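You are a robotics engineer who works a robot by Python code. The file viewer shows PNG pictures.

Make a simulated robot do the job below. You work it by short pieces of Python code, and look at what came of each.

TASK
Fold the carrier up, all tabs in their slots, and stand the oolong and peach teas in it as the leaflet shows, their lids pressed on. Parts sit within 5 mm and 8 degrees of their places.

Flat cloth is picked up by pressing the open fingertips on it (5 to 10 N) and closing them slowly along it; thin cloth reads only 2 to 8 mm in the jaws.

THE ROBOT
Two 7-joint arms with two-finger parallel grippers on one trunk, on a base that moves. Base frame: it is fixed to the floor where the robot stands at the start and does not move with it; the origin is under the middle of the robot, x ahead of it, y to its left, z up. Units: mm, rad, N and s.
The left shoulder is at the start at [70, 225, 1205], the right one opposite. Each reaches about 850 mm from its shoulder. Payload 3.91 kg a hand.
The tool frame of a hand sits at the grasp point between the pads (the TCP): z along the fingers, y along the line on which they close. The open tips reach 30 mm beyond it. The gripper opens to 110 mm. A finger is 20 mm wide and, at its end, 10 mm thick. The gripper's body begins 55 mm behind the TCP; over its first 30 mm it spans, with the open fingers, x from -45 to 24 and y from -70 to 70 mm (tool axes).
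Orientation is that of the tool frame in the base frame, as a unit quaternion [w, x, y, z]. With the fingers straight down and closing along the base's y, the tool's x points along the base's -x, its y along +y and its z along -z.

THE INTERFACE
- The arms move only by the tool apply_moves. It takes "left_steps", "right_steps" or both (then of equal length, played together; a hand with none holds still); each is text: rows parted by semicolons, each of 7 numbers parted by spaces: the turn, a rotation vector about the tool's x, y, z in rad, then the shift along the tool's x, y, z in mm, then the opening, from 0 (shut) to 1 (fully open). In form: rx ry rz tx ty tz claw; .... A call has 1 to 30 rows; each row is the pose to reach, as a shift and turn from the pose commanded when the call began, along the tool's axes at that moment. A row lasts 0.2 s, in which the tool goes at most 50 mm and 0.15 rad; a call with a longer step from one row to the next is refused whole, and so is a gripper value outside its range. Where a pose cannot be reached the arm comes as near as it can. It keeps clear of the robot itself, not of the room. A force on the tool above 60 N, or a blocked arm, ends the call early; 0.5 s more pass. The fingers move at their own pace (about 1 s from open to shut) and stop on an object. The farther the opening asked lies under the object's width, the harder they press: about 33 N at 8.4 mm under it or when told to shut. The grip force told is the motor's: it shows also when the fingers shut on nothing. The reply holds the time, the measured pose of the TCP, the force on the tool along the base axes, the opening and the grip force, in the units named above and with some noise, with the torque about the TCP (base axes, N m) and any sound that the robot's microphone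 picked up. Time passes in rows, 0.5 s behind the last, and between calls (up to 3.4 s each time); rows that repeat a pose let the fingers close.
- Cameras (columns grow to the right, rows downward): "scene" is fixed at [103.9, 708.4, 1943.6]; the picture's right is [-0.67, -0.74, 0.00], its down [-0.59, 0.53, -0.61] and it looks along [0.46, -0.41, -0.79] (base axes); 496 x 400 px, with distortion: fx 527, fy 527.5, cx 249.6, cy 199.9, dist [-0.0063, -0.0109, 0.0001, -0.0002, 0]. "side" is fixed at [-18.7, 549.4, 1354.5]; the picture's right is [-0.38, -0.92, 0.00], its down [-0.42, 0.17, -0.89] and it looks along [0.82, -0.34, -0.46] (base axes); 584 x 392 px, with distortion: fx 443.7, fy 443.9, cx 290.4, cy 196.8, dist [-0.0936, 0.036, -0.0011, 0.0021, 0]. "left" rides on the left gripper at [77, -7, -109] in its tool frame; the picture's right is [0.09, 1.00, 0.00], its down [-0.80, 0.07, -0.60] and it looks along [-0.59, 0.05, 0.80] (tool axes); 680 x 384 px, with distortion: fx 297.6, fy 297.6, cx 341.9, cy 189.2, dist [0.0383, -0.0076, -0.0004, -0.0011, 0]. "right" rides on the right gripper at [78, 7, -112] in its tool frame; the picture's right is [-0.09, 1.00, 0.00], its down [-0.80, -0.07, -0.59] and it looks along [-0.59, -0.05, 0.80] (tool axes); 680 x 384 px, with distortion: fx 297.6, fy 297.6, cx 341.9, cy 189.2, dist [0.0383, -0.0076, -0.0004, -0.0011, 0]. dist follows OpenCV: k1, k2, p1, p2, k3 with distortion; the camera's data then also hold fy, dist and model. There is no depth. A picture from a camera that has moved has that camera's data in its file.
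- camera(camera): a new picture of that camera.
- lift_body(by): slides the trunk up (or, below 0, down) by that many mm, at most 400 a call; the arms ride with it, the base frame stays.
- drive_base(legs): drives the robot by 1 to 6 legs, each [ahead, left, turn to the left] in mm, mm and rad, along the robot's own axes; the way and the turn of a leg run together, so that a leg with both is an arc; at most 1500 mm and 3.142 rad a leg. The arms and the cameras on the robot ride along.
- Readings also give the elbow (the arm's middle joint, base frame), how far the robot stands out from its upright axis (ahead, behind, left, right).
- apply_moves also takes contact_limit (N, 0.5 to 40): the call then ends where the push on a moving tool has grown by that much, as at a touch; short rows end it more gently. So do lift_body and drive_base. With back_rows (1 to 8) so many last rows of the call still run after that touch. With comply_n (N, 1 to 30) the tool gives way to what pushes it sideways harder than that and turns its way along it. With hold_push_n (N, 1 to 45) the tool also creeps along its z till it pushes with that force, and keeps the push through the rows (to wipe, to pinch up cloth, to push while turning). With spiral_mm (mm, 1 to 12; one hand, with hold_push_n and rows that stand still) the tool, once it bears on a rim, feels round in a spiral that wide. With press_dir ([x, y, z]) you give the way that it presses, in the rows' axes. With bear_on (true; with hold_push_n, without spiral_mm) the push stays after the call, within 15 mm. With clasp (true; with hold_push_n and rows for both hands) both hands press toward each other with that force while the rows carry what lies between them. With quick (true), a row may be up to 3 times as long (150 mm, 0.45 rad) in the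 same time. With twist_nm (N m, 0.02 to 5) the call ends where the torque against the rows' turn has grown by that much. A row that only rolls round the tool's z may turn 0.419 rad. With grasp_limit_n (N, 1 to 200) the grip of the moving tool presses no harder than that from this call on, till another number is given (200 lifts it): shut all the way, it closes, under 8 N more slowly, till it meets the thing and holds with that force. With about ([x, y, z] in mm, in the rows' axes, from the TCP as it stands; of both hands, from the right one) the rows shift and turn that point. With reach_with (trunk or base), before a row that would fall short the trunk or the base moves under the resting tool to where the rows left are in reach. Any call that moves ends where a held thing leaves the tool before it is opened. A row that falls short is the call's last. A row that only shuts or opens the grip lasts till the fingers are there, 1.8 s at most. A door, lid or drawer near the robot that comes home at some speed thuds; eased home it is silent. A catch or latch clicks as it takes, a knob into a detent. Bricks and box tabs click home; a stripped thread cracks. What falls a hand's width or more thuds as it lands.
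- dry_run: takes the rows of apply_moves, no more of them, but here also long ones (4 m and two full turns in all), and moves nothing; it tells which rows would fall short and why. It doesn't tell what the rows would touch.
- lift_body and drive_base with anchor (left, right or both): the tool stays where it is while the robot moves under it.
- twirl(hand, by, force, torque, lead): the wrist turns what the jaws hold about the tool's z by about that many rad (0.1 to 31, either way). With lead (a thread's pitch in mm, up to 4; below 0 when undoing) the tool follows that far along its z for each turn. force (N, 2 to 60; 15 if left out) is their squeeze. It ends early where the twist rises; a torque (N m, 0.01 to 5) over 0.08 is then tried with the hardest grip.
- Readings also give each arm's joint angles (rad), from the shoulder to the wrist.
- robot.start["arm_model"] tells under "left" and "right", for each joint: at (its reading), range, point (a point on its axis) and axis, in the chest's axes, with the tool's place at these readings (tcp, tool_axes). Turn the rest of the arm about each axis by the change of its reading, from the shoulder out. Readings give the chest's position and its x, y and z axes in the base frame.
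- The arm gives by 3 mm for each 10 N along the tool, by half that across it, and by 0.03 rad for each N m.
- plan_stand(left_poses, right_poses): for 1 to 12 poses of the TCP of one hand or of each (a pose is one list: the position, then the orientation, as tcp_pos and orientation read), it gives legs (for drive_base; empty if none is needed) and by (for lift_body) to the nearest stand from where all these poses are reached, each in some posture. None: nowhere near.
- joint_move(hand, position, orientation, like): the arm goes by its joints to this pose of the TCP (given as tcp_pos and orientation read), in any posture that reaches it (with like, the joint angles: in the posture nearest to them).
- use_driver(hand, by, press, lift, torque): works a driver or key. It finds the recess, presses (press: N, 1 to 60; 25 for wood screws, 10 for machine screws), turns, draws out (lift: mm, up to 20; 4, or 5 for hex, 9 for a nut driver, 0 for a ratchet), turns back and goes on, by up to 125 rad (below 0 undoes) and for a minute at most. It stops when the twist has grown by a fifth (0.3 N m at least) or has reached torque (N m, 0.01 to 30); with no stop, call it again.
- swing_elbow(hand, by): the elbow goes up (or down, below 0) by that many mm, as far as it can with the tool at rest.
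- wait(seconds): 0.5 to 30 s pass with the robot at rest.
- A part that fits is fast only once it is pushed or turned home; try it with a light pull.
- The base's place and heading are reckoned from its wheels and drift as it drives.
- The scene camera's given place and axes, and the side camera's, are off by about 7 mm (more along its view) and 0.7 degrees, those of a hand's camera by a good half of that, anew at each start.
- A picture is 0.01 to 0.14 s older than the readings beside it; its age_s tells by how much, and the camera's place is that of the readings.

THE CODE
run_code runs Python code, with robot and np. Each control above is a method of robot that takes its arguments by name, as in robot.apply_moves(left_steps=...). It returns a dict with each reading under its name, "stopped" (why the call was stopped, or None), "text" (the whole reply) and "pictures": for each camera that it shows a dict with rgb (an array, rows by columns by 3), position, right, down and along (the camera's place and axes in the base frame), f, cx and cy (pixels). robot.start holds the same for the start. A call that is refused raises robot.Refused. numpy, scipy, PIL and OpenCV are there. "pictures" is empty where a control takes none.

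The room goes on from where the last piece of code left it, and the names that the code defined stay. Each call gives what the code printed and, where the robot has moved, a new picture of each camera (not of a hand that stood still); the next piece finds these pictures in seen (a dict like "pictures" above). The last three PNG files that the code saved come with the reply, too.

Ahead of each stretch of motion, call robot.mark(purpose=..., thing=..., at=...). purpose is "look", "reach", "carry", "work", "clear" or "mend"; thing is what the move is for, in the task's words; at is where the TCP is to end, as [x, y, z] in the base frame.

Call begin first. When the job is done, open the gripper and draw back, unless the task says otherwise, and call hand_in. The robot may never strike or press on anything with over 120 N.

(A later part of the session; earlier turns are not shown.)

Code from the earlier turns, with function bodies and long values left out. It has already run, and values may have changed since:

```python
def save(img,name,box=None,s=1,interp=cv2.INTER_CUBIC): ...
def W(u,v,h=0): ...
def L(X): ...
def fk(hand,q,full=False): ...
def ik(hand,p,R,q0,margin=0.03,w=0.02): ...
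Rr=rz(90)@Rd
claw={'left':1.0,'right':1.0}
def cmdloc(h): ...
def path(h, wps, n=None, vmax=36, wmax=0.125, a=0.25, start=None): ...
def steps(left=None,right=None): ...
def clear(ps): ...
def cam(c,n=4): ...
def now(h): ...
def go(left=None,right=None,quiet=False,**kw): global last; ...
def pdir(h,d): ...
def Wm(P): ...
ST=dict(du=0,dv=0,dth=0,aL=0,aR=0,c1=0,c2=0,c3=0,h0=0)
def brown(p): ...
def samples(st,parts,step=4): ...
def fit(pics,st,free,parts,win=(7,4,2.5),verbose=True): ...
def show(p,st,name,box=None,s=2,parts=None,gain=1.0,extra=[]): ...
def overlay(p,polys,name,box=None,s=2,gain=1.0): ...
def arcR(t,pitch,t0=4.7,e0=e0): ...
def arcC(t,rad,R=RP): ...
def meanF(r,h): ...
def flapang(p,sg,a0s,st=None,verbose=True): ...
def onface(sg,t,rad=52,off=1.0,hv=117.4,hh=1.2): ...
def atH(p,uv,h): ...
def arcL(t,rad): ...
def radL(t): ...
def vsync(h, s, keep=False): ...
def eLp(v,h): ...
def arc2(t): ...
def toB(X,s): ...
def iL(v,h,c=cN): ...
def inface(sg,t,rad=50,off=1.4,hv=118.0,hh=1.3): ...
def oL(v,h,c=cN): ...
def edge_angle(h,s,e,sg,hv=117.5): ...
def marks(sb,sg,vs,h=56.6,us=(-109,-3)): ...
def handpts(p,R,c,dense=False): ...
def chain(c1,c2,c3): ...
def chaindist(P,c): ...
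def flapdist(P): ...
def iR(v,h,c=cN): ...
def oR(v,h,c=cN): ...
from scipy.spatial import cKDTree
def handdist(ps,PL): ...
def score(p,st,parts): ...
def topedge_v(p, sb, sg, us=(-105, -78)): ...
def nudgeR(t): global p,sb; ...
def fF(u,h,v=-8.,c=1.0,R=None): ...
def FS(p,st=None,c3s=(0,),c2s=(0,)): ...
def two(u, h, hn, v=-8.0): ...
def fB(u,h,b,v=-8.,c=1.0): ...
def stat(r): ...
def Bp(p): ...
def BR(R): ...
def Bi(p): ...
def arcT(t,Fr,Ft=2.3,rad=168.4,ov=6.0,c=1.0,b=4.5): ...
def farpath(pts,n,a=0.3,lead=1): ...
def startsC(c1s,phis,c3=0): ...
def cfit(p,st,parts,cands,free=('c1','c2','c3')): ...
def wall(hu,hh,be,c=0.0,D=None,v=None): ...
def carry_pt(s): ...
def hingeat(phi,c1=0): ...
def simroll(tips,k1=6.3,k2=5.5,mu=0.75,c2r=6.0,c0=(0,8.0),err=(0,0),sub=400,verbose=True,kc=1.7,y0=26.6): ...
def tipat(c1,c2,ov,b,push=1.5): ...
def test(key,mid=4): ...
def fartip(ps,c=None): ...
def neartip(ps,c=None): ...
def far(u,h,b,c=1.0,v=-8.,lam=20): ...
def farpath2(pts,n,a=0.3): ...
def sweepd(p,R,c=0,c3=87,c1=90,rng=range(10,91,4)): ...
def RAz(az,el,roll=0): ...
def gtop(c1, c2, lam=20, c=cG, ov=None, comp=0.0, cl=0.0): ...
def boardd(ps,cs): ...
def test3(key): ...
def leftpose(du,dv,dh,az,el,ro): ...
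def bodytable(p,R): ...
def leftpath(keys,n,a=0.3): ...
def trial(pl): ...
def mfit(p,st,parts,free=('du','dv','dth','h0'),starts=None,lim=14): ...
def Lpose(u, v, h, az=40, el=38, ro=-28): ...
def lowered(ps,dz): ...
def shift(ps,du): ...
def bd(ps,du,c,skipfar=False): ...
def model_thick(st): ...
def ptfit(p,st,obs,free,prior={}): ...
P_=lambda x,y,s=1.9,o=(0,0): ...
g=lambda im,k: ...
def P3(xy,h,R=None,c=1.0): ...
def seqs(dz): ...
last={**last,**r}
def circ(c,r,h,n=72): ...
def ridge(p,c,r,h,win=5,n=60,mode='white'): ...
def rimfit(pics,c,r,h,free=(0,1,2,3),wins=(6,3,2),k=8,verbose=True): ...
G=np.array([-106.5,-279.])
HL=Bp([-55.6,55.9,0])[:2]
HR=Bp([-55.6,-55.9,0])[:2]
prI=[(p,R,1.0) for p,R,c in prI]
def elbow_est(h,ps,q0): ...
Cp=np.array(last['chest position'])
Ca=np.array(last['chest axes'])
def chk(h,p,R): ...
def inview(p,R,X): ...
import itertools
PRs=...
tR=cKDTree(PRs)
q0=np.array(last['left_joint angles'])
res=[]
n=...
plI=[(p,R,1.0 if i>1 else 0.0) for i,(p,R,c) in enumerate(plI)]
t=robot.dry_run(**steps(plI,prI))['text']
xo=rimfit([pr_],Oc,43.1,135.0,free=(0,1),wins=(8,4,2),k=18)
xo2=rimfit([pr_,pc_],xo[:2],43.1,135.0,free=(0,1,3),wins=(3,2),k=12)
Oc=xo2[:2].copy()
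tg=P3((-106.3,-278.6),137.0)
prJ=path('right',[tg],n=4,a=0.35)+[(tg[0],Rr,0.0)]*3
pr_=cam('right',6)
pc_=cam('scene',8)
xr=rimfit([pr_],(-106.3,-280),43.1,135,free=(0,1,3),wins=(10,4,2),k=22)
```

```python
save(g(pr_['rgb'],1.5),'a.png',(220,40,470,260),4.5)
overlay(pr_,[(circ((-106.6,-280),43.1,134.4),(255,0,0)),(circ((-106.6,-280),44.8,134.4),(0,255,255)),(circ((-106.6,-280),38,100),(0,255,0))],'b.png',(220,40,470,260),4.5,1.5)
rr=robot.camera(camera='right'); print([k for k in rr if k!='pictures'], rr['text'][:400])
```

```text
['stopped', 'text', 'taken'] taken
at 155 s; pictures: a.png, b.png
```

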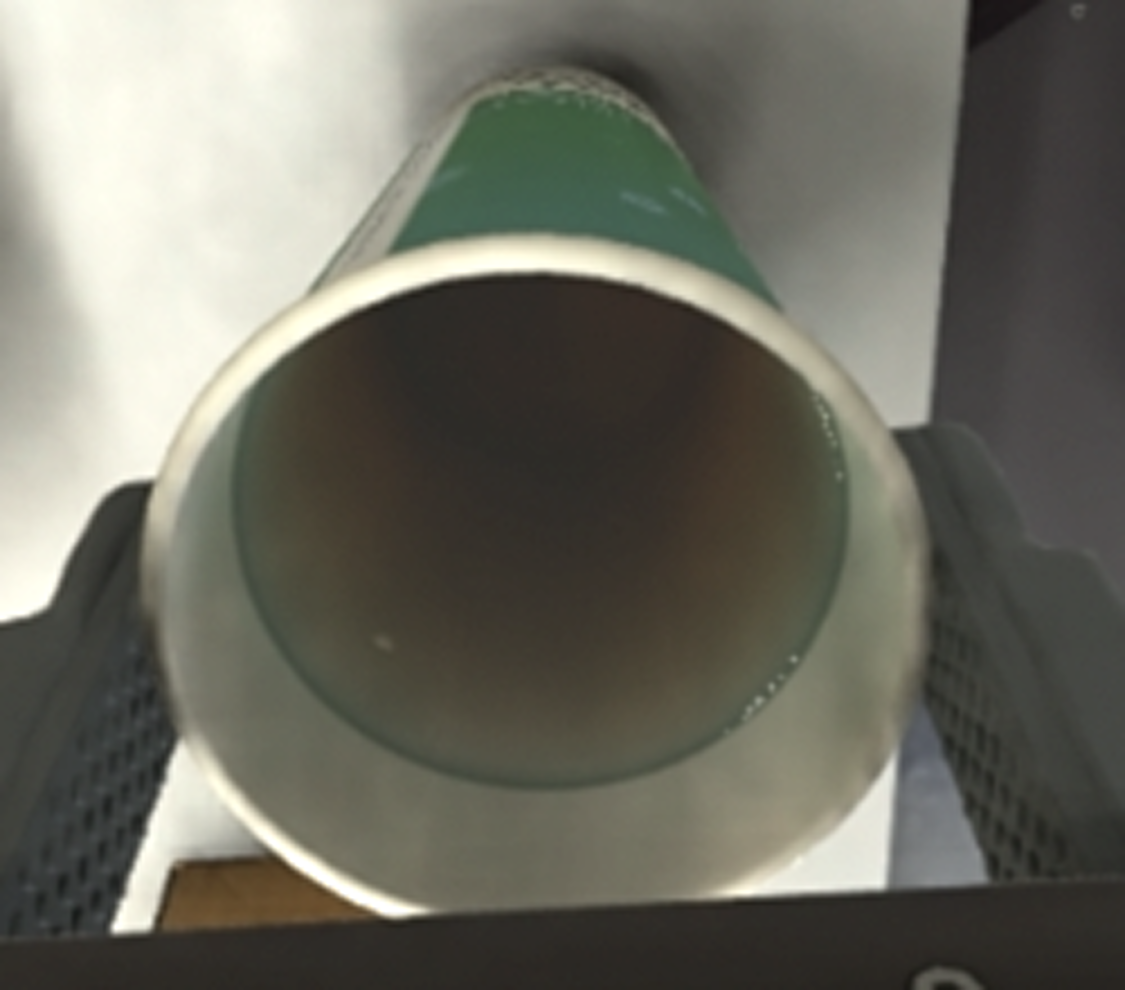

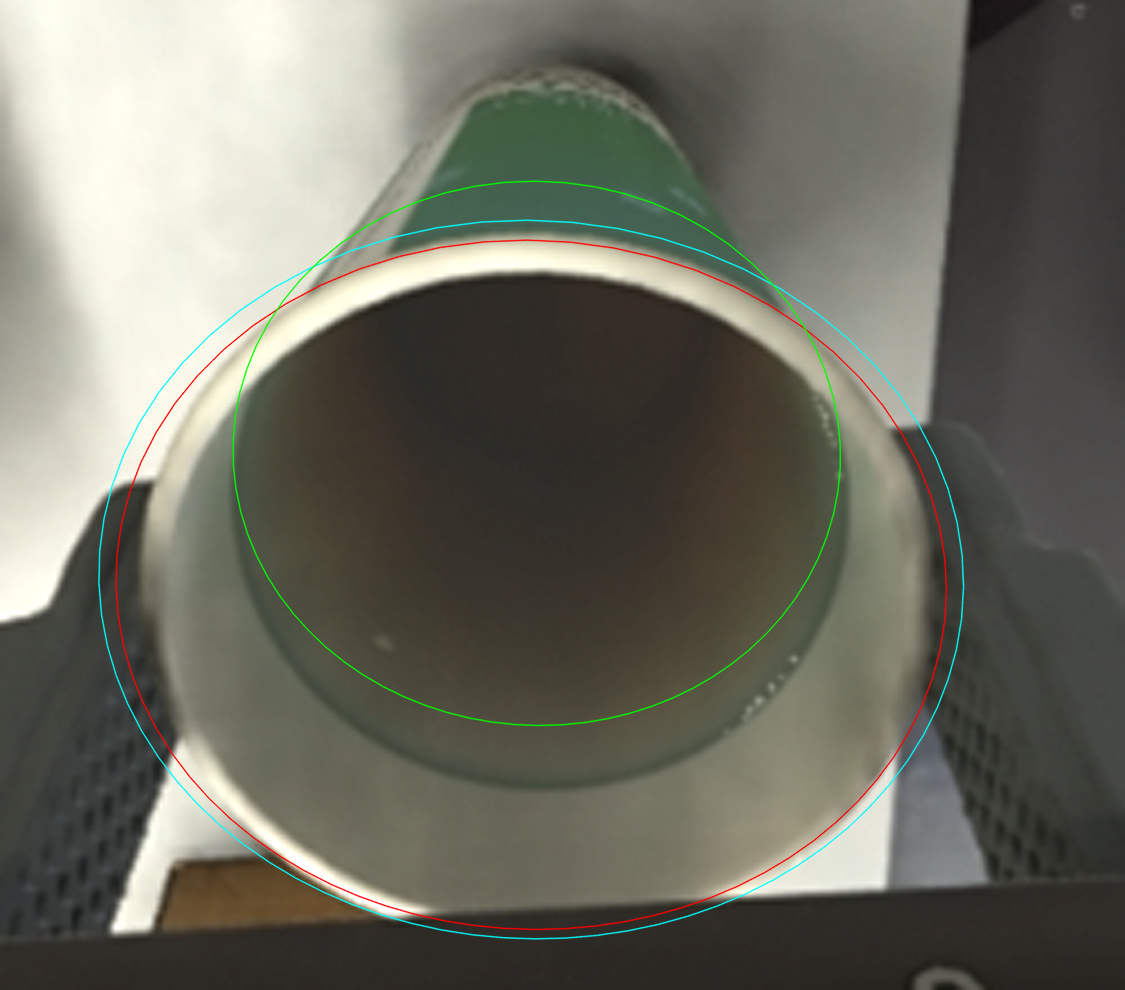

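```python
p0=cmdloc('right')[0]
prK=[(p0,Rr,0.0)]+path('right',[(p0+[0,0,40],Rr,0.0)],n=5,a=0.45); prK+= [prK[-1]]*2
robot.mark(purpose='carry',thing='oolong tea',at=[float(x) for x in W(HL[0],HL[1],140)])
r=go(right=prK,grasp_limit_n=7.5)
pr_=cam('right',6); pc_=cam('scene',8)
pR,RR=now('right')
overlay(pr_,[(circ((-106.6,-280),43.1,134.4+pR[2]-139),(255,0,0)),(circ((-106.6,-280),29,pR[2]-139),(0,255,255))],'b.png',(220,40,470,260),4.5,1.5)
```

```text
t 156.6 stopped None
left tcp [-235.    39.2   93.8] cmd [-232.   42.   92.] drot [-0.86  1.41  0.09] F [ 0.1 -0.  -0.8] T [ 0.05 -0.02  0.04] w 110.1 g 0.1 elbow [-234.  435.  306.] q [ 0.69  0.67 -2.2   2.31  0.91 -1.09 -2.14]
right tcp [-108.1 -279.3  177. ] cmd [-106.3 -278.6  177. ] drot [ 0.02 -0.18 -0.24] F [-0.1 -0.2 -4. ] T [-0.04 -0.02 -0.01] w 80.9 g 7.0 elbow [-302. -477.  516.] q [ 1.88  1.38 -2.14  2.23 -1.32 -0.12  0.83]
  > left_mean force: [-0.27, -0.05, 0.45]
  > right_mean force: [-0.26, -0.26, -3.86]
at 157 s; pictures: scene, right, side, b.png
```

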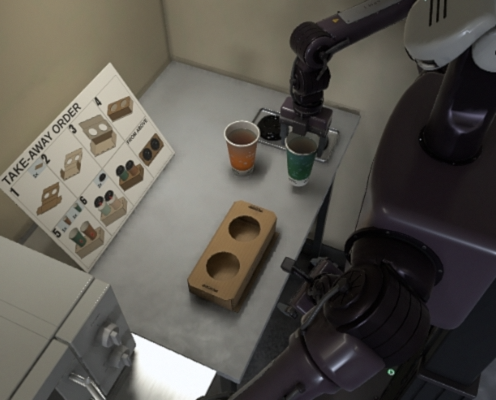

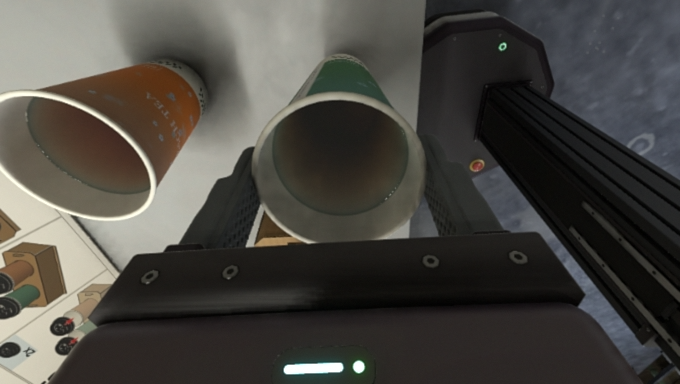

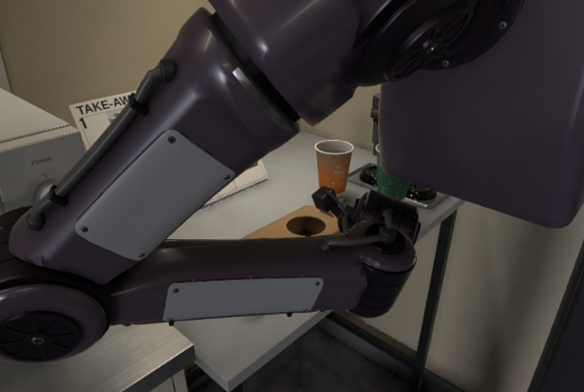

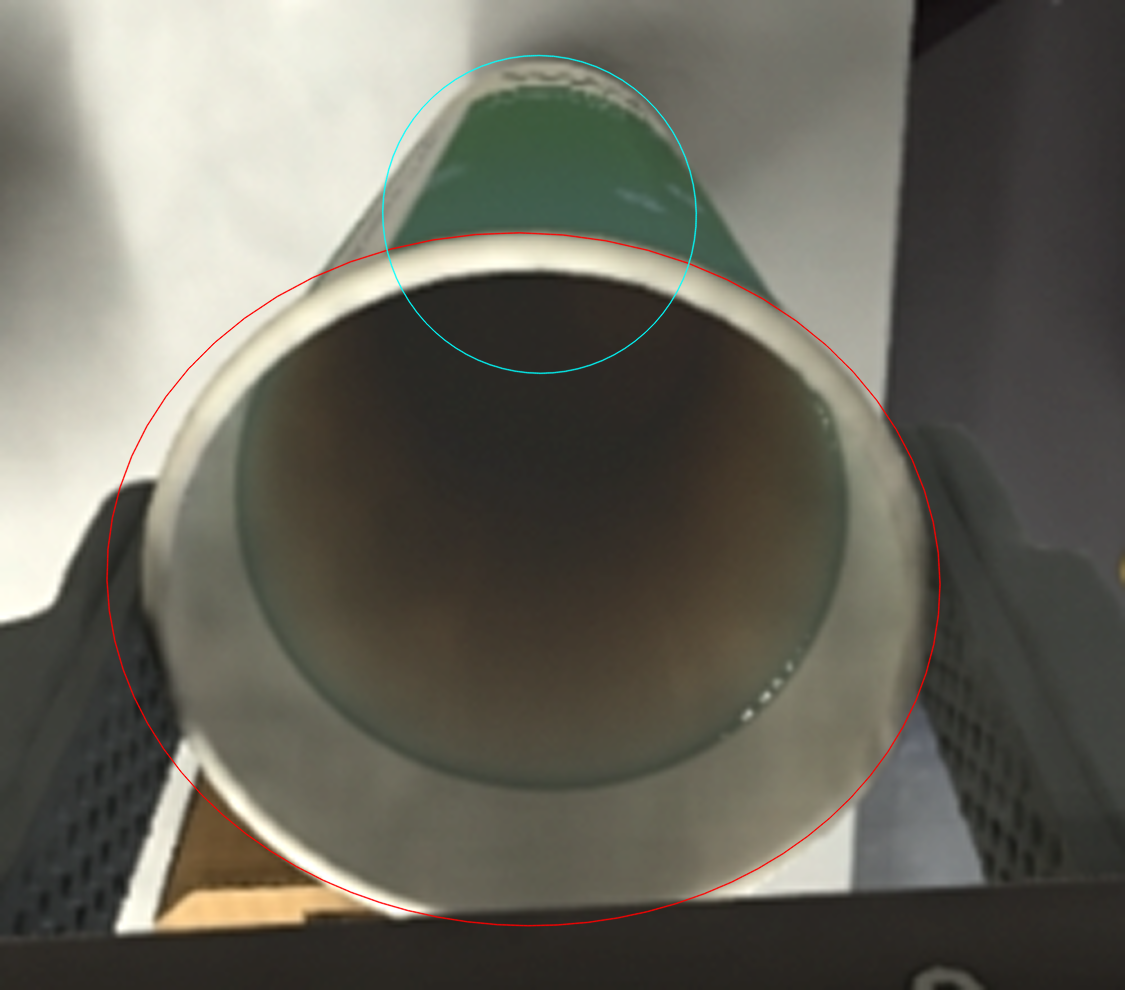

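```python
prL=path('right',[P3((-100,-235),216,c=0.),P3((-78,-100),228,c=0.),P3((HL[0]-2,HL[1]-22),224,c=0.),P3(HL+[0.7,0],212,c=0.)],n=14,a=0.35)
print(np.array([x[0] for x in prL]).round(0).tolist())
t=robot.dry_run(**steps(None,prL))['text']; print(t); assert 'every' in t
r=go(right=prL)
pr_=cam('right',6); pc_=cam('scene',10); ps_=cam('side',6)
pR,RR=now('right')
bx={**ST,'c1':90,'c2':90,'c3':90,'h0':0.3,'pit':0}
ex=[(circ(pR[:2]+[0.5,0.7],29,pR[2]-139),(255,0,0))]
show(pr_,bx,'b.png',(200,0,480,250),4,gain=1.4,parts=['holeL','holeR','topL','k2','k3'],extra=ex)
show(pc_,bx,'a.png',(170,170,300,330),6.5,gain=1.4,parts=['holeL','holeR','topL','topR','k2','k3'],extra=ex)
```

```text
[[-106.0, -276.0, 180.0], [-105.0, -268.0, 190.0], [-103.0, -254.0, 206.0], [-99.0, -232.0, 217.0], [-94.0, -199.0, 222.0], [-88.0, -160.0, 226.0], [-82.0, -121.0, 228.0], [-75.0, -82.0, 228.0], [-67.0, -44.0, 227.0], [-59.0, -9.0, 226.0], [-54.0, 18.0, 225.0], [-52.0, 36.0, 221.0], [-51.0, 46.0, 214.0], [-50.0, 49.0, 212.0]]
every row is in reach
t 160.7 stopped None
left tcp [-234.8   40.5   92.5] cmd [-232.   42.   92.] drot [-0.92  1.36  0.11] F [ 0.   0.1 -0.4] T [-0.02 -0.04  0.  ] w 110.1 g 0.0 elbow [-233.  439.  310.] q [ 0.68  0.67 -2.2   2.3   0.9  -1.08 -2.13]
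right tcp [-51.2  46.8 214.5] cmd [-50.4  49.1 212. ] drot [ 0.   -0.25 -0.3 ] F [ 0.2 -0.6 -3.3] T [-0.03 -0.01  0.  ] w 80.9 g 7.2 elbow [ -86. -223.  573.] q [ 1.82  0.18 -1.92  1.83 -1.22  0.15  1.64]
at 161 s; pictures: scene, right, side, b.png, a.png
```

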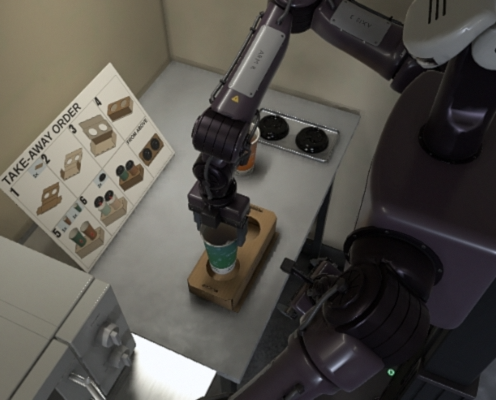

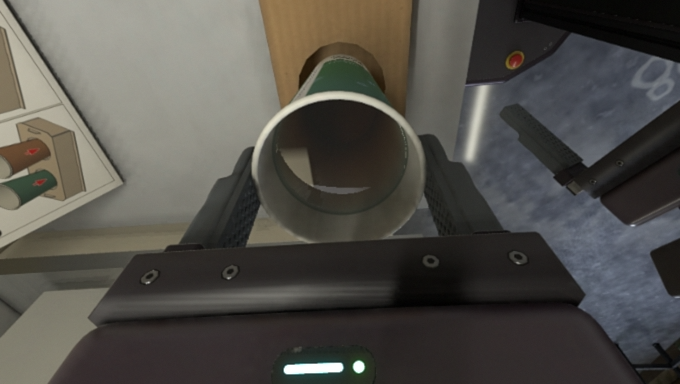

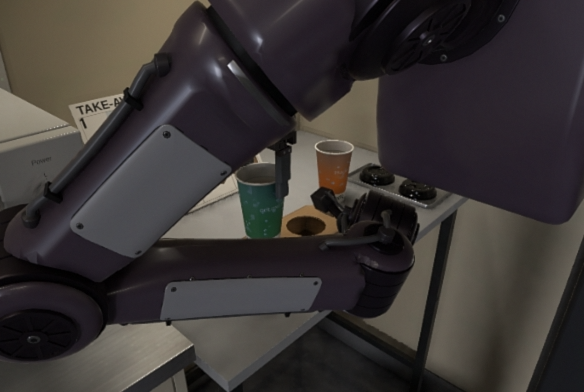

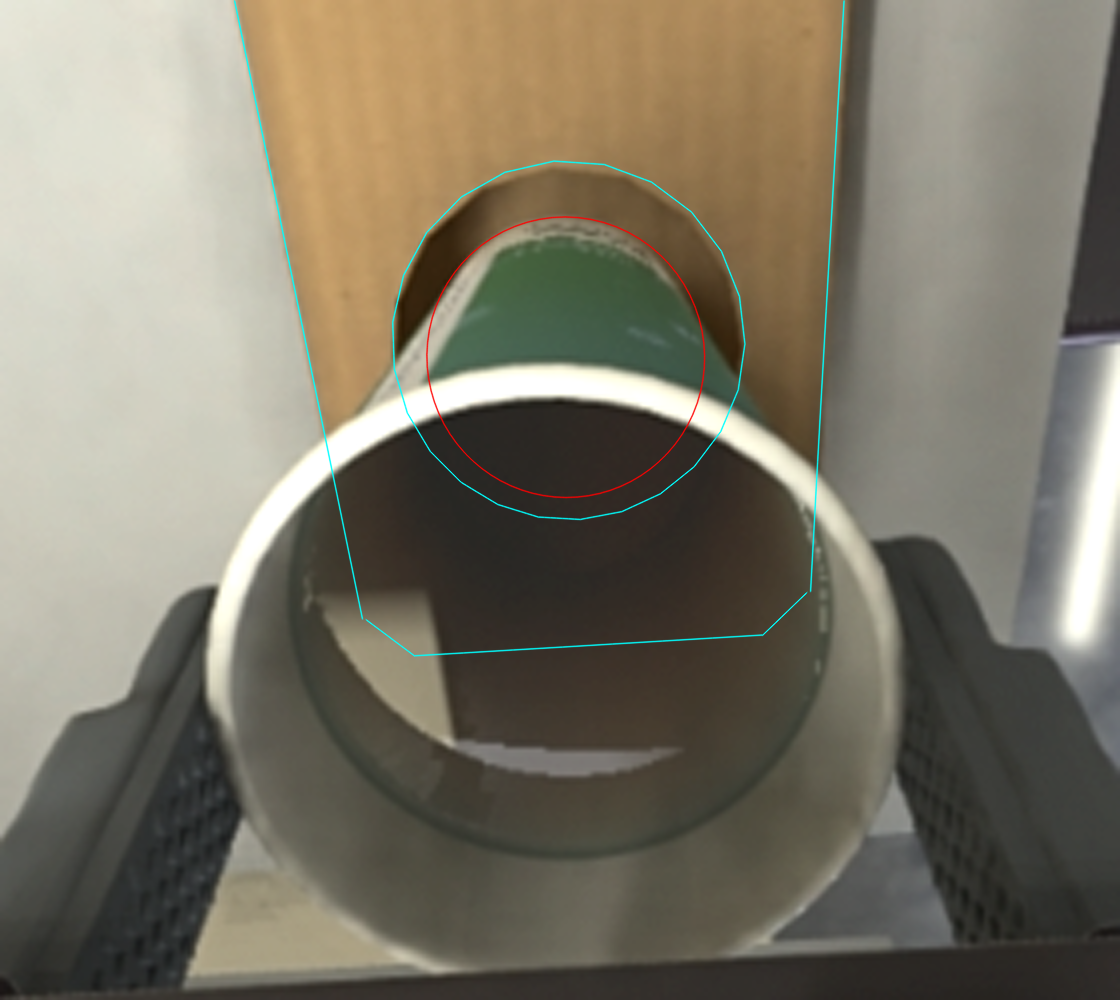

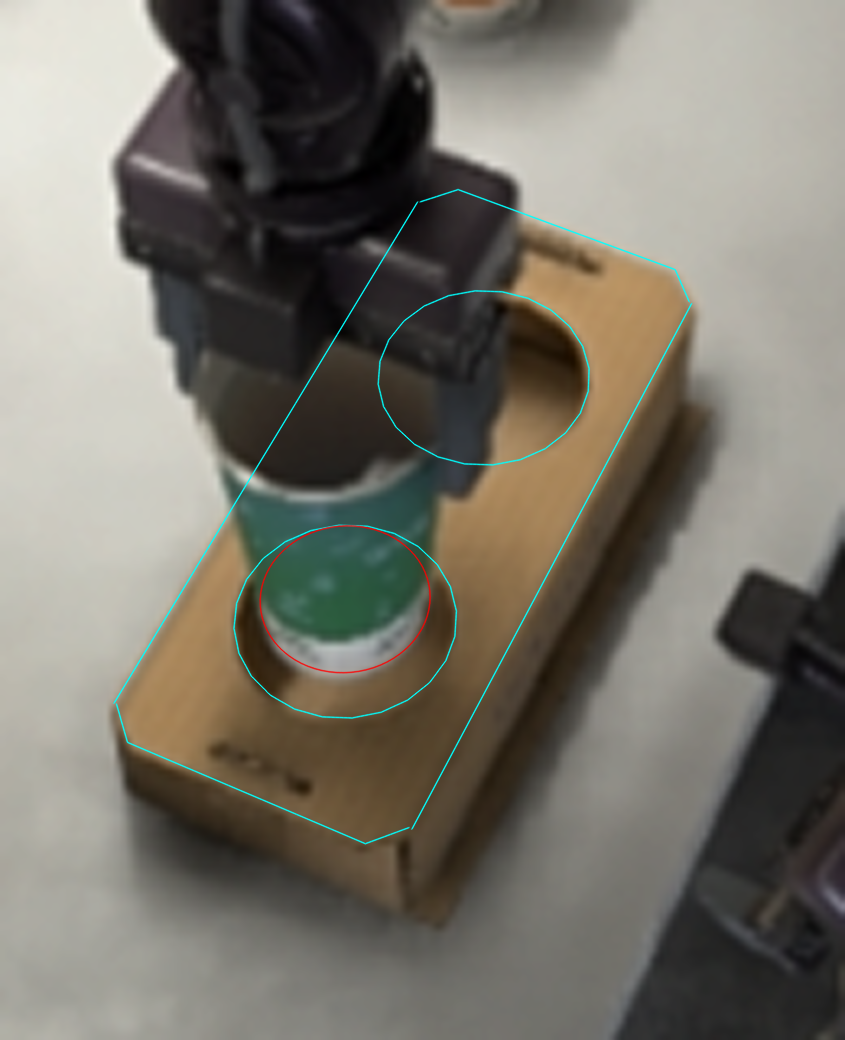

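```python
tg=P3((-50.4,50.3),138.3,c=0.)
p0=cmdloc('right')[0]
S=np.array([0.05,0.19,0.39,0.60,0.77,0.89,0.96,0.99,1.0,1.0,1.0])
prM=[(np.array([p0[0],p0[1]+(tg[0][1]-p0[1])*min(1,3*s),p0[2]+(tg[0][2]-p0[2])*s]),Rr,0.0) for s in S]
r=go(right=prM)
pr_=cam('right',6); pc_=cam('scene',10)
pR,RR=now('right')
ex=[(circ(pR[:2]+[0.5,0.7],35,64),(255,0,0))]
show(pr_,bx,'b.png',(200,0,480,250),4,gain=1.4,parts=['holeL','holeR','topL','k2','k3'],extra=ex)
show(pc_,bx,'a.png',(170,170,300,330),6.5,gain=1.4,parts=['holeL','holeR','topL','topR','k2','k3'],extra=ex)
```

```text
t 163.0 stopped None
left tcp [-234.9   40.6   92.4] cmd [-232.   42.   92.] drot [-0.93  1.34  0.12] F [ 0.2 -0.4 -0.3] T [ 0.03  0.03 -0.02] w 110.1 g 0.1 elbow [-237.  435.  308.] q [ 0.68  0.67 -2.2   2.3   0.9  -1.09 -2.14]
right tcp [-49.   49.2 143.4] cmd [-50.4  50.3 138.3] drot [-0.09 -0.39 -0.34] F [ 1.1 -0.   4.2] T [-0.    0.04  0.  ] w 81.0 g 7.6 elbow [ -80. -207.  533.] q [ 1.69  0.13 -2.03  1.74 -1.12  0.04  1.6 ]
  > left_mean force: [-0.19, 0.29, 0.51]
  > right_mean force: [0.96, 0.32, 4.13]
at 163 s; pictures: scene, right, side, b.png, a.png
```

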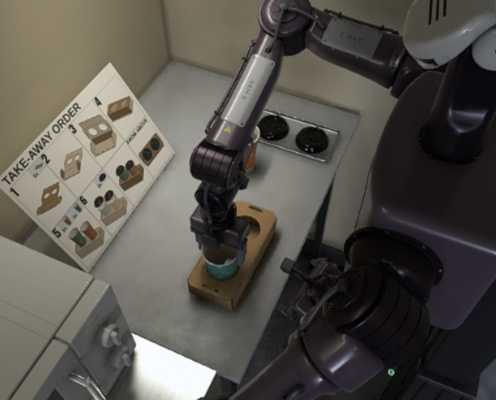

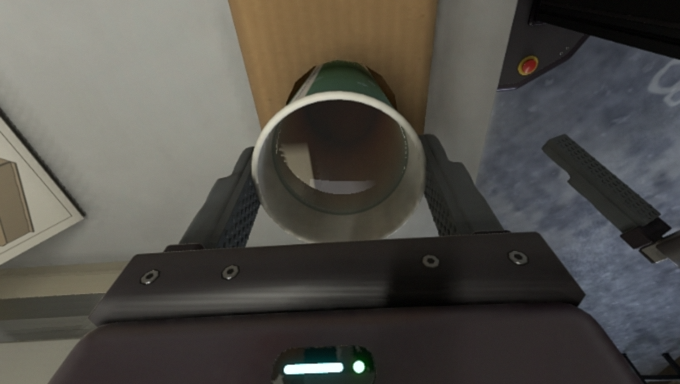

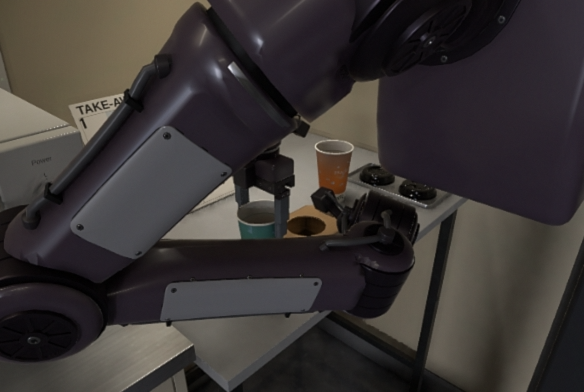

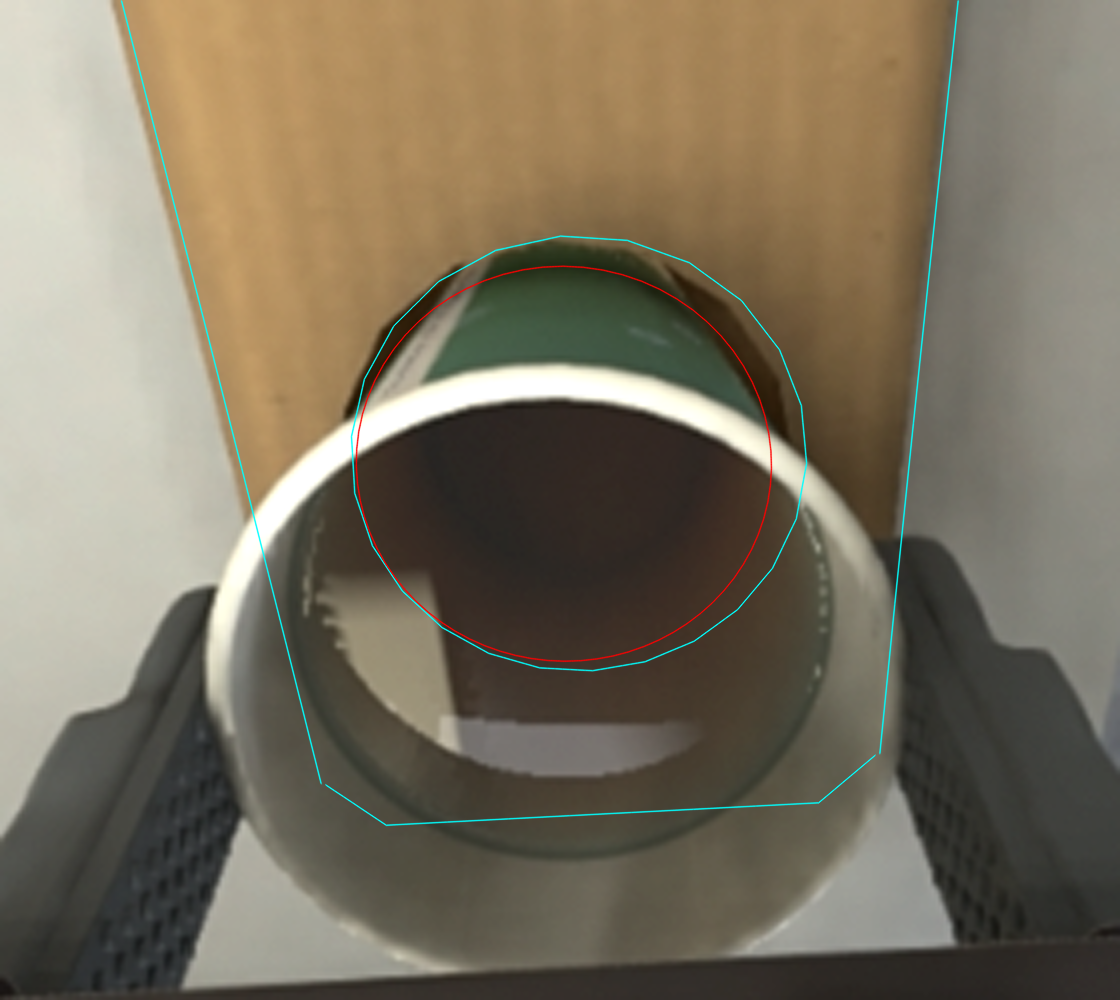

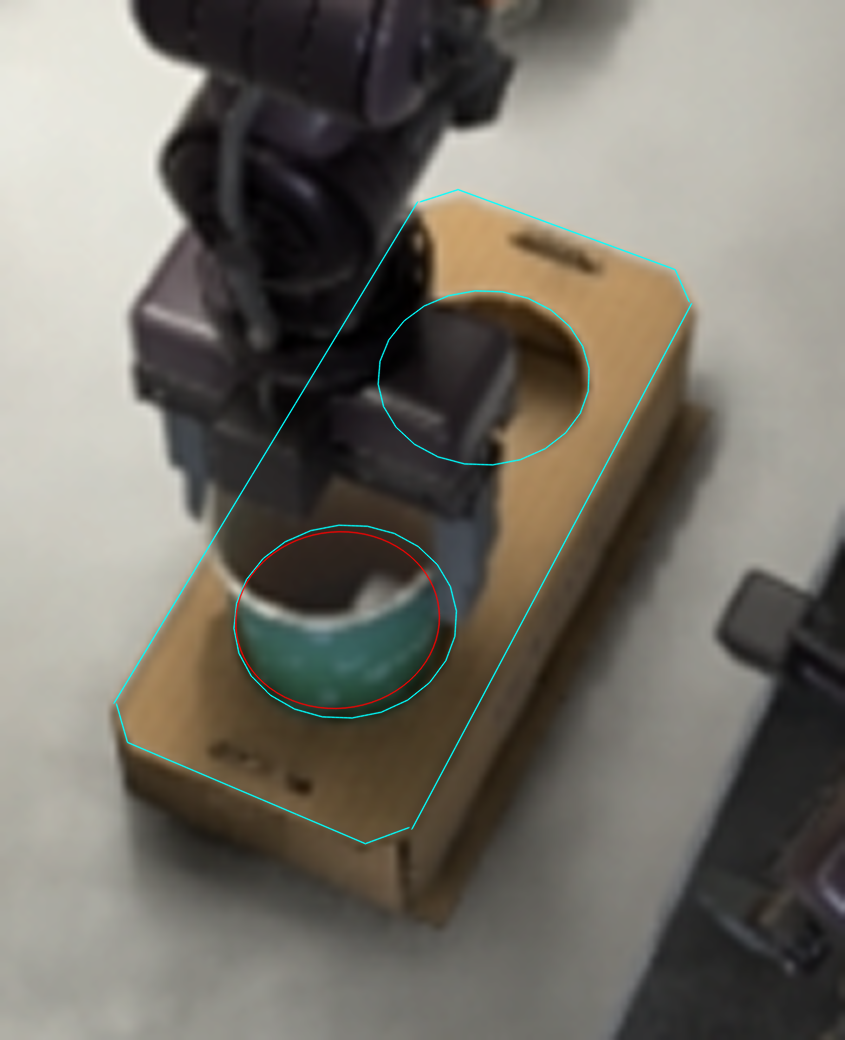

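```python
p0=cmdloc('right')[0]
prN=[(p0,Rr,1.0)]
claw['right']=1.0
prN+=path('right',[P3(p0[:2],182),P3((-35,-10),212),P3((30,-200),212),P3(Oc+[0,1],196)],n=14,a=0.3)
print(np.array([x[0] for x in prN]).round(0).tolist())
t=robot.dry_run(**steps(None,prN))['text']; print(t); assert 'every' in t
robot.mark(purpose='reach',thing='peach tea',at=[float(x) for x in W(*prN[-1][0])])
r=go(right=prN)
pr_=cam('right',6); pc_=cam('scene',10); ps_=cam('side',8)
xo=rimfit([pr_],Oc,43.1,134.6,free=(0,1),wins=(10,4,2),k=14); xo2=rimfit([pr_],xo[:2],43.1,134.6,free=(0,1,3),k=14)
xg=rimfit([pc_],(-50,50),43.1,138,free=(0,1,2),wins=(4,2)); xg2=rimfit([pc_,ps_],xg[:2],43.1,138,wins=(3,2))
overlay(pr_,[(circ(xo[:2],xo[2],xo[3]),(255,0,0)),(circ(xg[:2],43.1,138),(0,255,255))],'b.png',None,1.7,1.2)
overlay(pc_,[(circ(xg[:2],43.1,138),(255,0,0))],'a.png',(170,180,300,330),7,1.3)
save(g(ps_['rgb'],1.6),'c.png',(220,130,450,250),5)
```

```text
[[-50.0, 50.0, 138.0], [-50.0, 50.0, 144.0], [-50.0, 50.0, 161.0], [-50.0, 50.0, 182.0], [-45.0, 29.0, 202.0], [-34.0, -14.0, 212.0], [-22.0, -51.0, 212.0], [-9.0, -90.0, 212.0], [5.0, -128.0, 212.0], [19.0, -167.0, 212.0], [32.0, -205.0, 212.0], [41.0, -237.0, 207.0], [47.0, -260.0, 201.0], [51.0, -274.0, 197.0], [52.0, -278.0, 196.0]]
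every row is in reach
t 168.0 stopped None
left tcp [-235.4   39.6   93.6] cmd [-232.   42.   92.] drot [-0.82  1.45  0.04] F [-0.3  0.1  0.2] T [ 0.01 -0.02 -0.01] w 110.1 g 0.1 elbow [-233.  434.  303.] q [ 0.69  0.67 -2.2   2.31  0.91 -1.09 -2.14]
right tcp [  50.5 -280.3  197.3] cmd [  52.5 -278.   196. ] drot [-0.02 -0.1  -0.36] F [-0.1  0.9  0.4] T [-0.01 -0.03  0.  ] w 110.0 g 0.0 elbow [-191. -415.  564.] q [ 1.94  0.91 -2.22  1.67 -1.19  0.18  0.73]
rim [  53.8 -277.4   43.1  134.6] n 53 med 0.43
rim [  53.5 -278.    43.1  135.9] n 52 med 0.19
rim [-50.   50.9  42.7 138. ] n 60 med 0.19
rim [-50.1  50.3  42.9 137.6] n 114 med 0.21
at 168 s; pictures: scene, right, side, b.png, a.png, c.png
```

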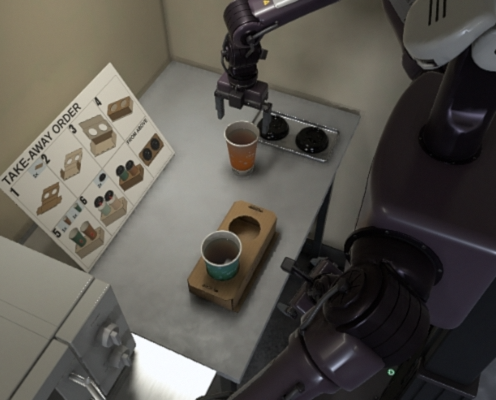

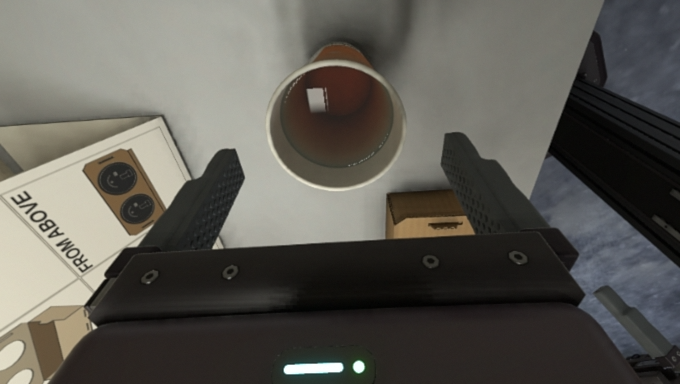

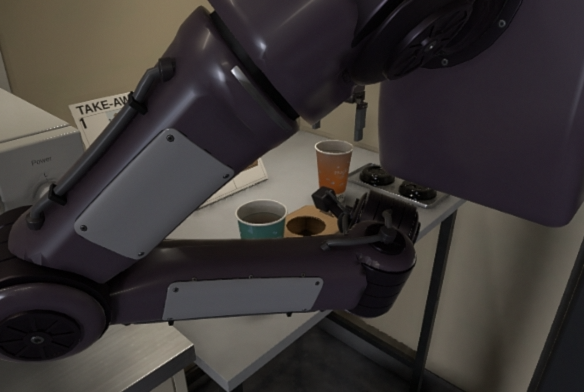

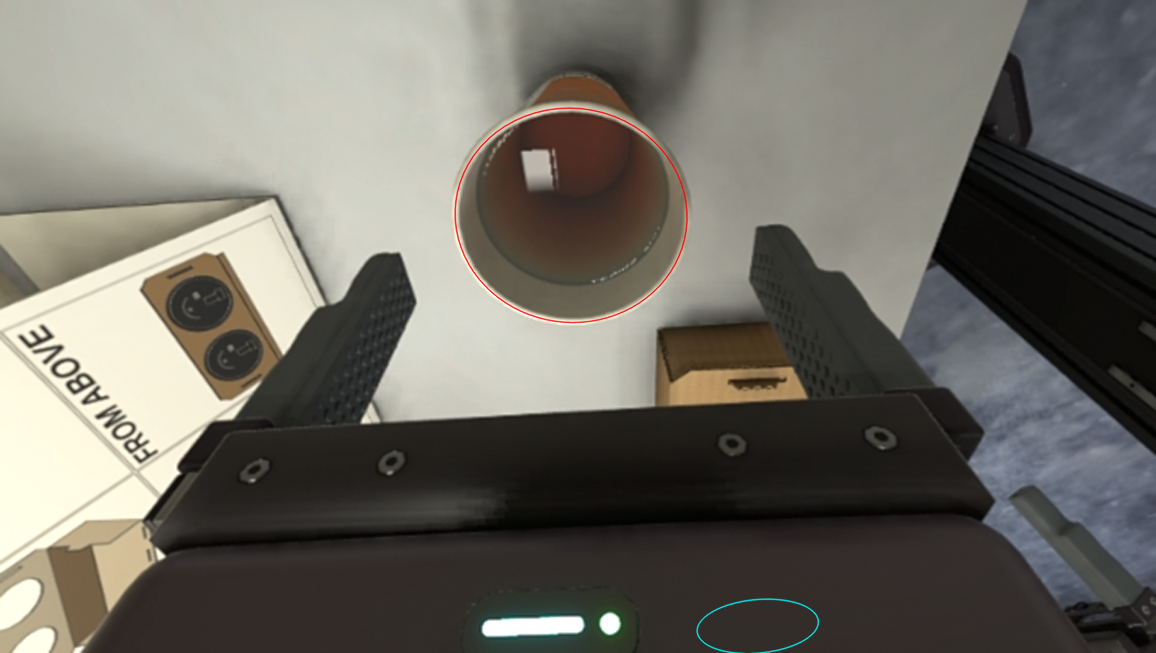

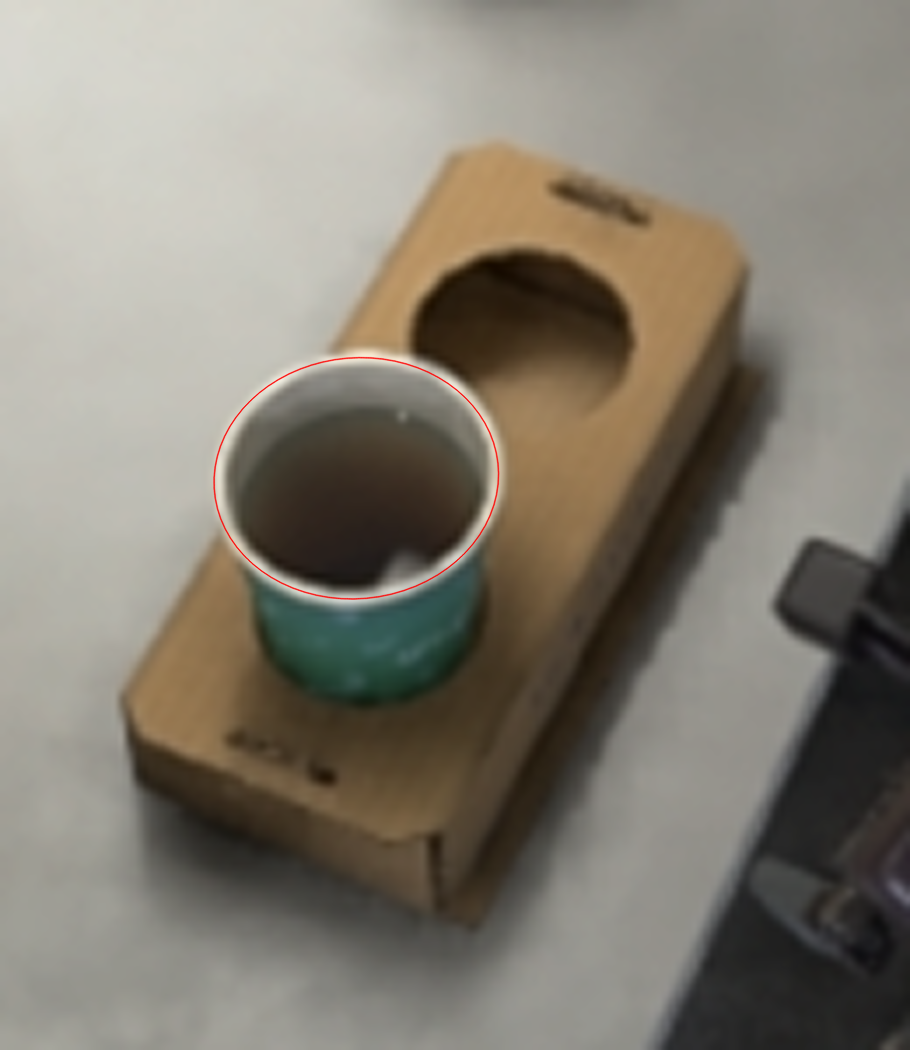

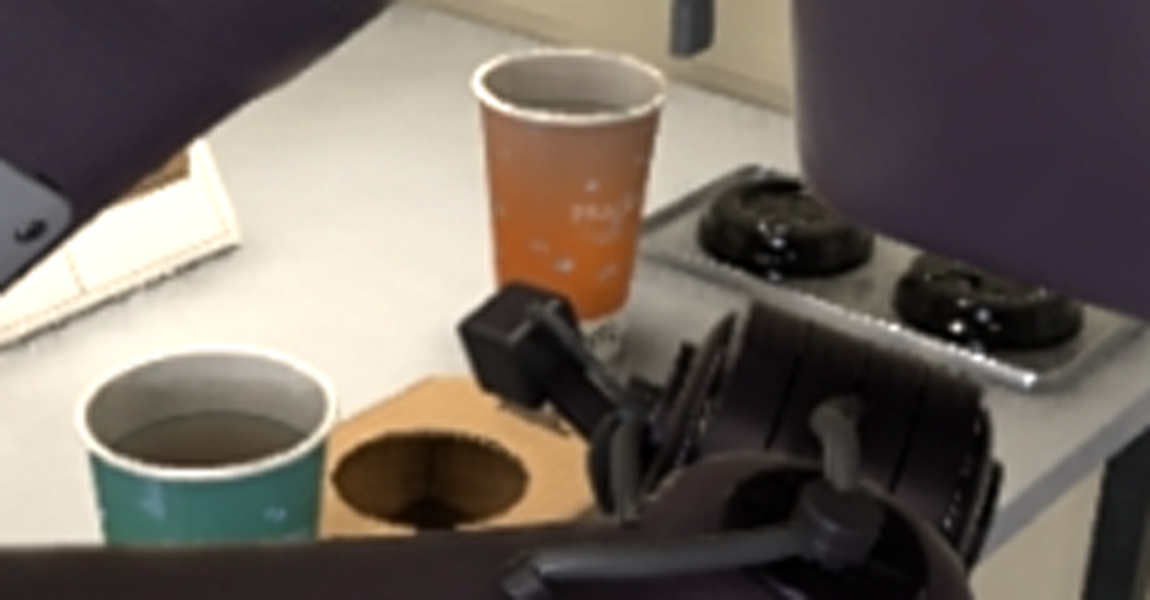

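```python
tg=P3((54.5,-276.6),137.0)
prJ=path('right',[tg],n=4,a=0.35)+[(tg[0],Rr,0.0)]*3
robot.mark(purpose='reach',thing='peach tea',at=[float(x) for x in W(*tg[0])])
r=go(right=prJ,grasp_limit_n=7.0)
pr_=cam('right',6)
pR,RR=now('right'); pickO=pR.copy()
overlay(pr_,[(circ(pR[:2],43.1,135),(255,0,0)),(circ(pR[:2],29,0),(0,255,255))],'b.png',(220,40,470,260),4.5,1.5)
```

```text
t 172.0 stopped None
left tcp [-235.5   39.6   93.6] cmd [-232.   42.   92.] drot [-0.82  1.45  0.05] F [-0.4  0.6 -0.5] T [ 0.03 -0.    0.  ] w 110.1 g 0.0 elbow [-235.  434.  306.] q [ 0.68  0.67 -2.2   2.3   0.9  -1.09 -2.14]
right tcp [  52.8 -279.7  138.2] cmd [  54.5 -276.6  137. ] drot [-0.11 -0.34 -0.22] F [ 0.   0.1 -0.1] T [ 0.02 -0.1   0.02] w 83.8 g 4.4 elbow [-173. -407.  533.] q [ 1.75  0.88 -2.17  1.58 -1.1   0.1   0.7 ]
  > left_mean force: [-0.09, -0.01, -0.17]
  > right_mean force: [-1.14, -0.68, 0.37]
at 172 s; pictures: scene, right, side, b.png
```

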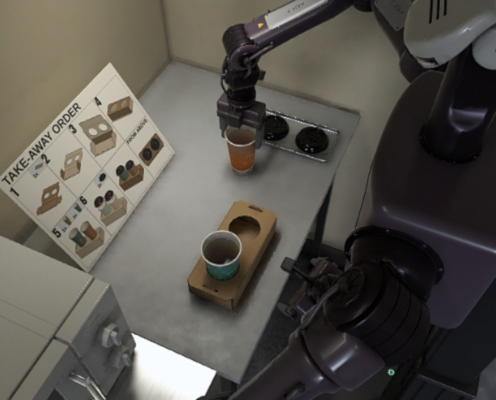

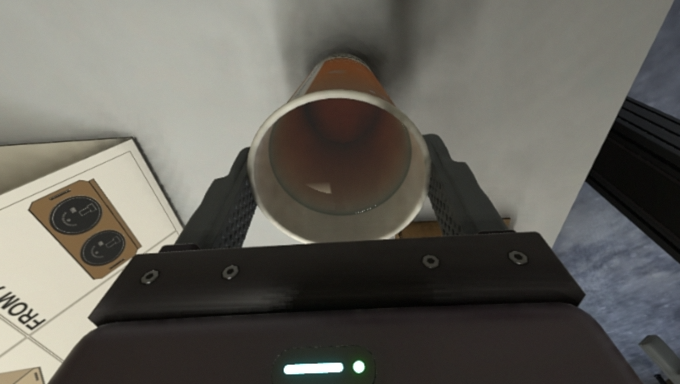

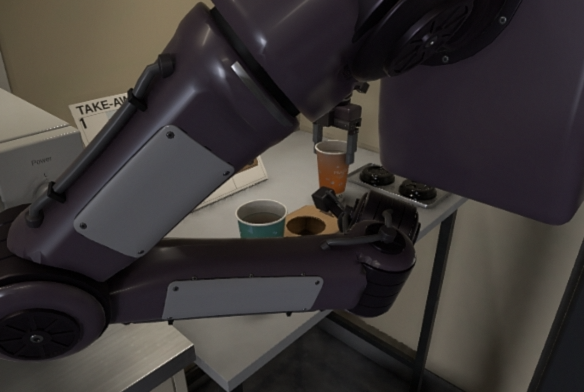

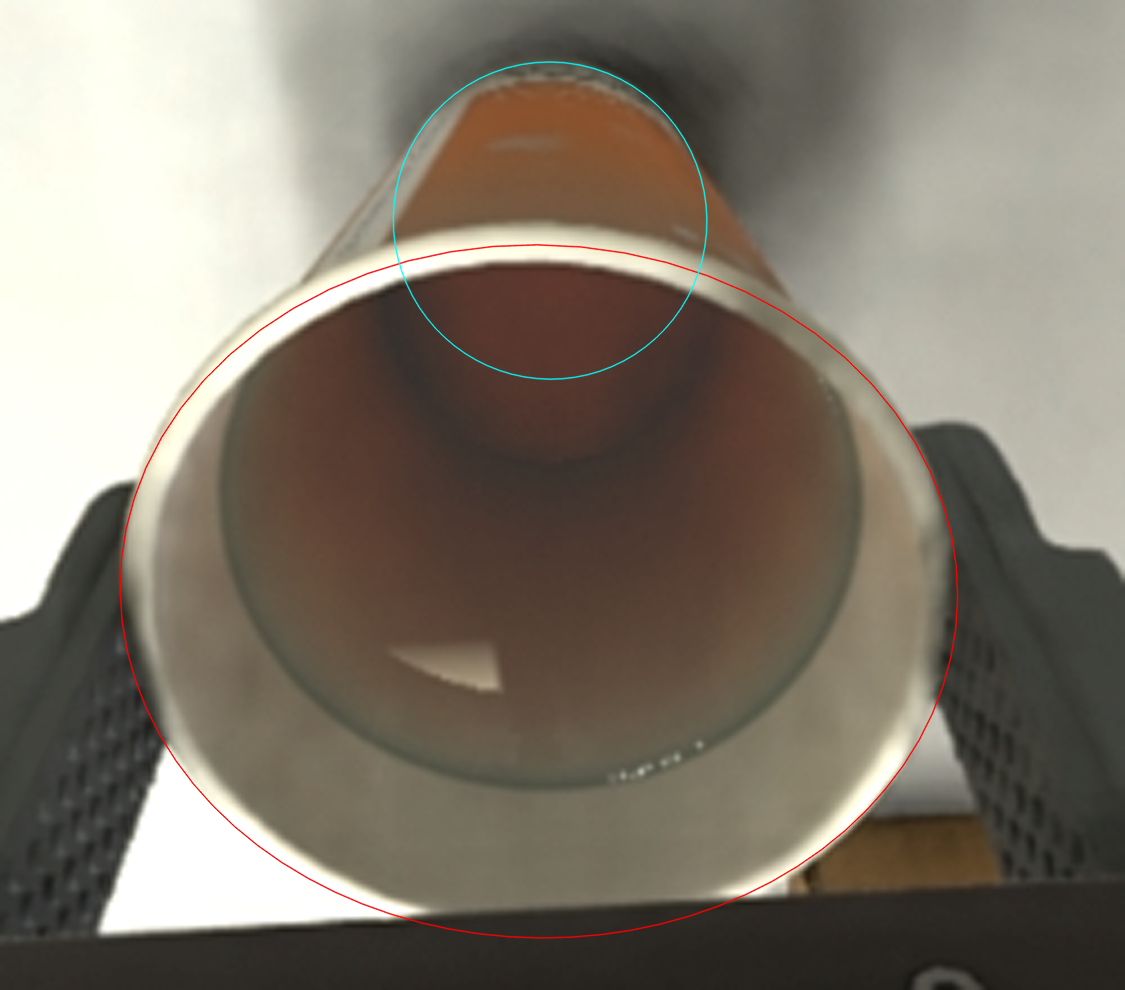

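```python
p0=cmdloc('right')[0]
prK=[(p0,Rr,0.0)]*2+path('right',[(p0+[0,0,36],Rr,0.0)],n=5,a=0.45)
robot.mark(purpose='carry',thing='peach tea',at=[float(x) for x in W(HR[0],HR[1],140)])
r=go(right=prK,grasp_limit_n=9.5)
pr_=cam('right',6)
pR,RR=now('right')
overlay(pr_,[(circ(pR[:2],43.1,135+pR[2]-pickO[2]),(255,0,0)),(circ(pR[:2],29,pR[2]-pickO[2]),(0,255,255))],'b.png',(220,40,470,260),4.5,1.5)
```

```text
t 173.9 stopped None
left tcp [-235.1   39.4   93.5] cmd [-232.   42.   92.] drot [-0.81  1.46  0.05] F [-0.1  0.   0.1] T [-0.01 -0.04  0.  ] w 110.1 g 0.0 elbow [-235.  434.  306.] q [ 0.68  0.67 -2.2   2.3   0.91 -1.09 -2.14]
right tcp [  53.2 -278.8  173.9] cmd [  54.5 -276.6  173. ] drot [ 0.03 -0.15 -0.29] F [ 0.2 -0.3 -4.3] T [ 0.03  0.01 -0.01] w 81.4 g 6.8 elbow [-184. -416.  544.] q [ 1.82  0.92 -2.14  1.63 -1.19  0.12  0.7 ]
at 174 s; pictures: scene, right, side, b.png
```

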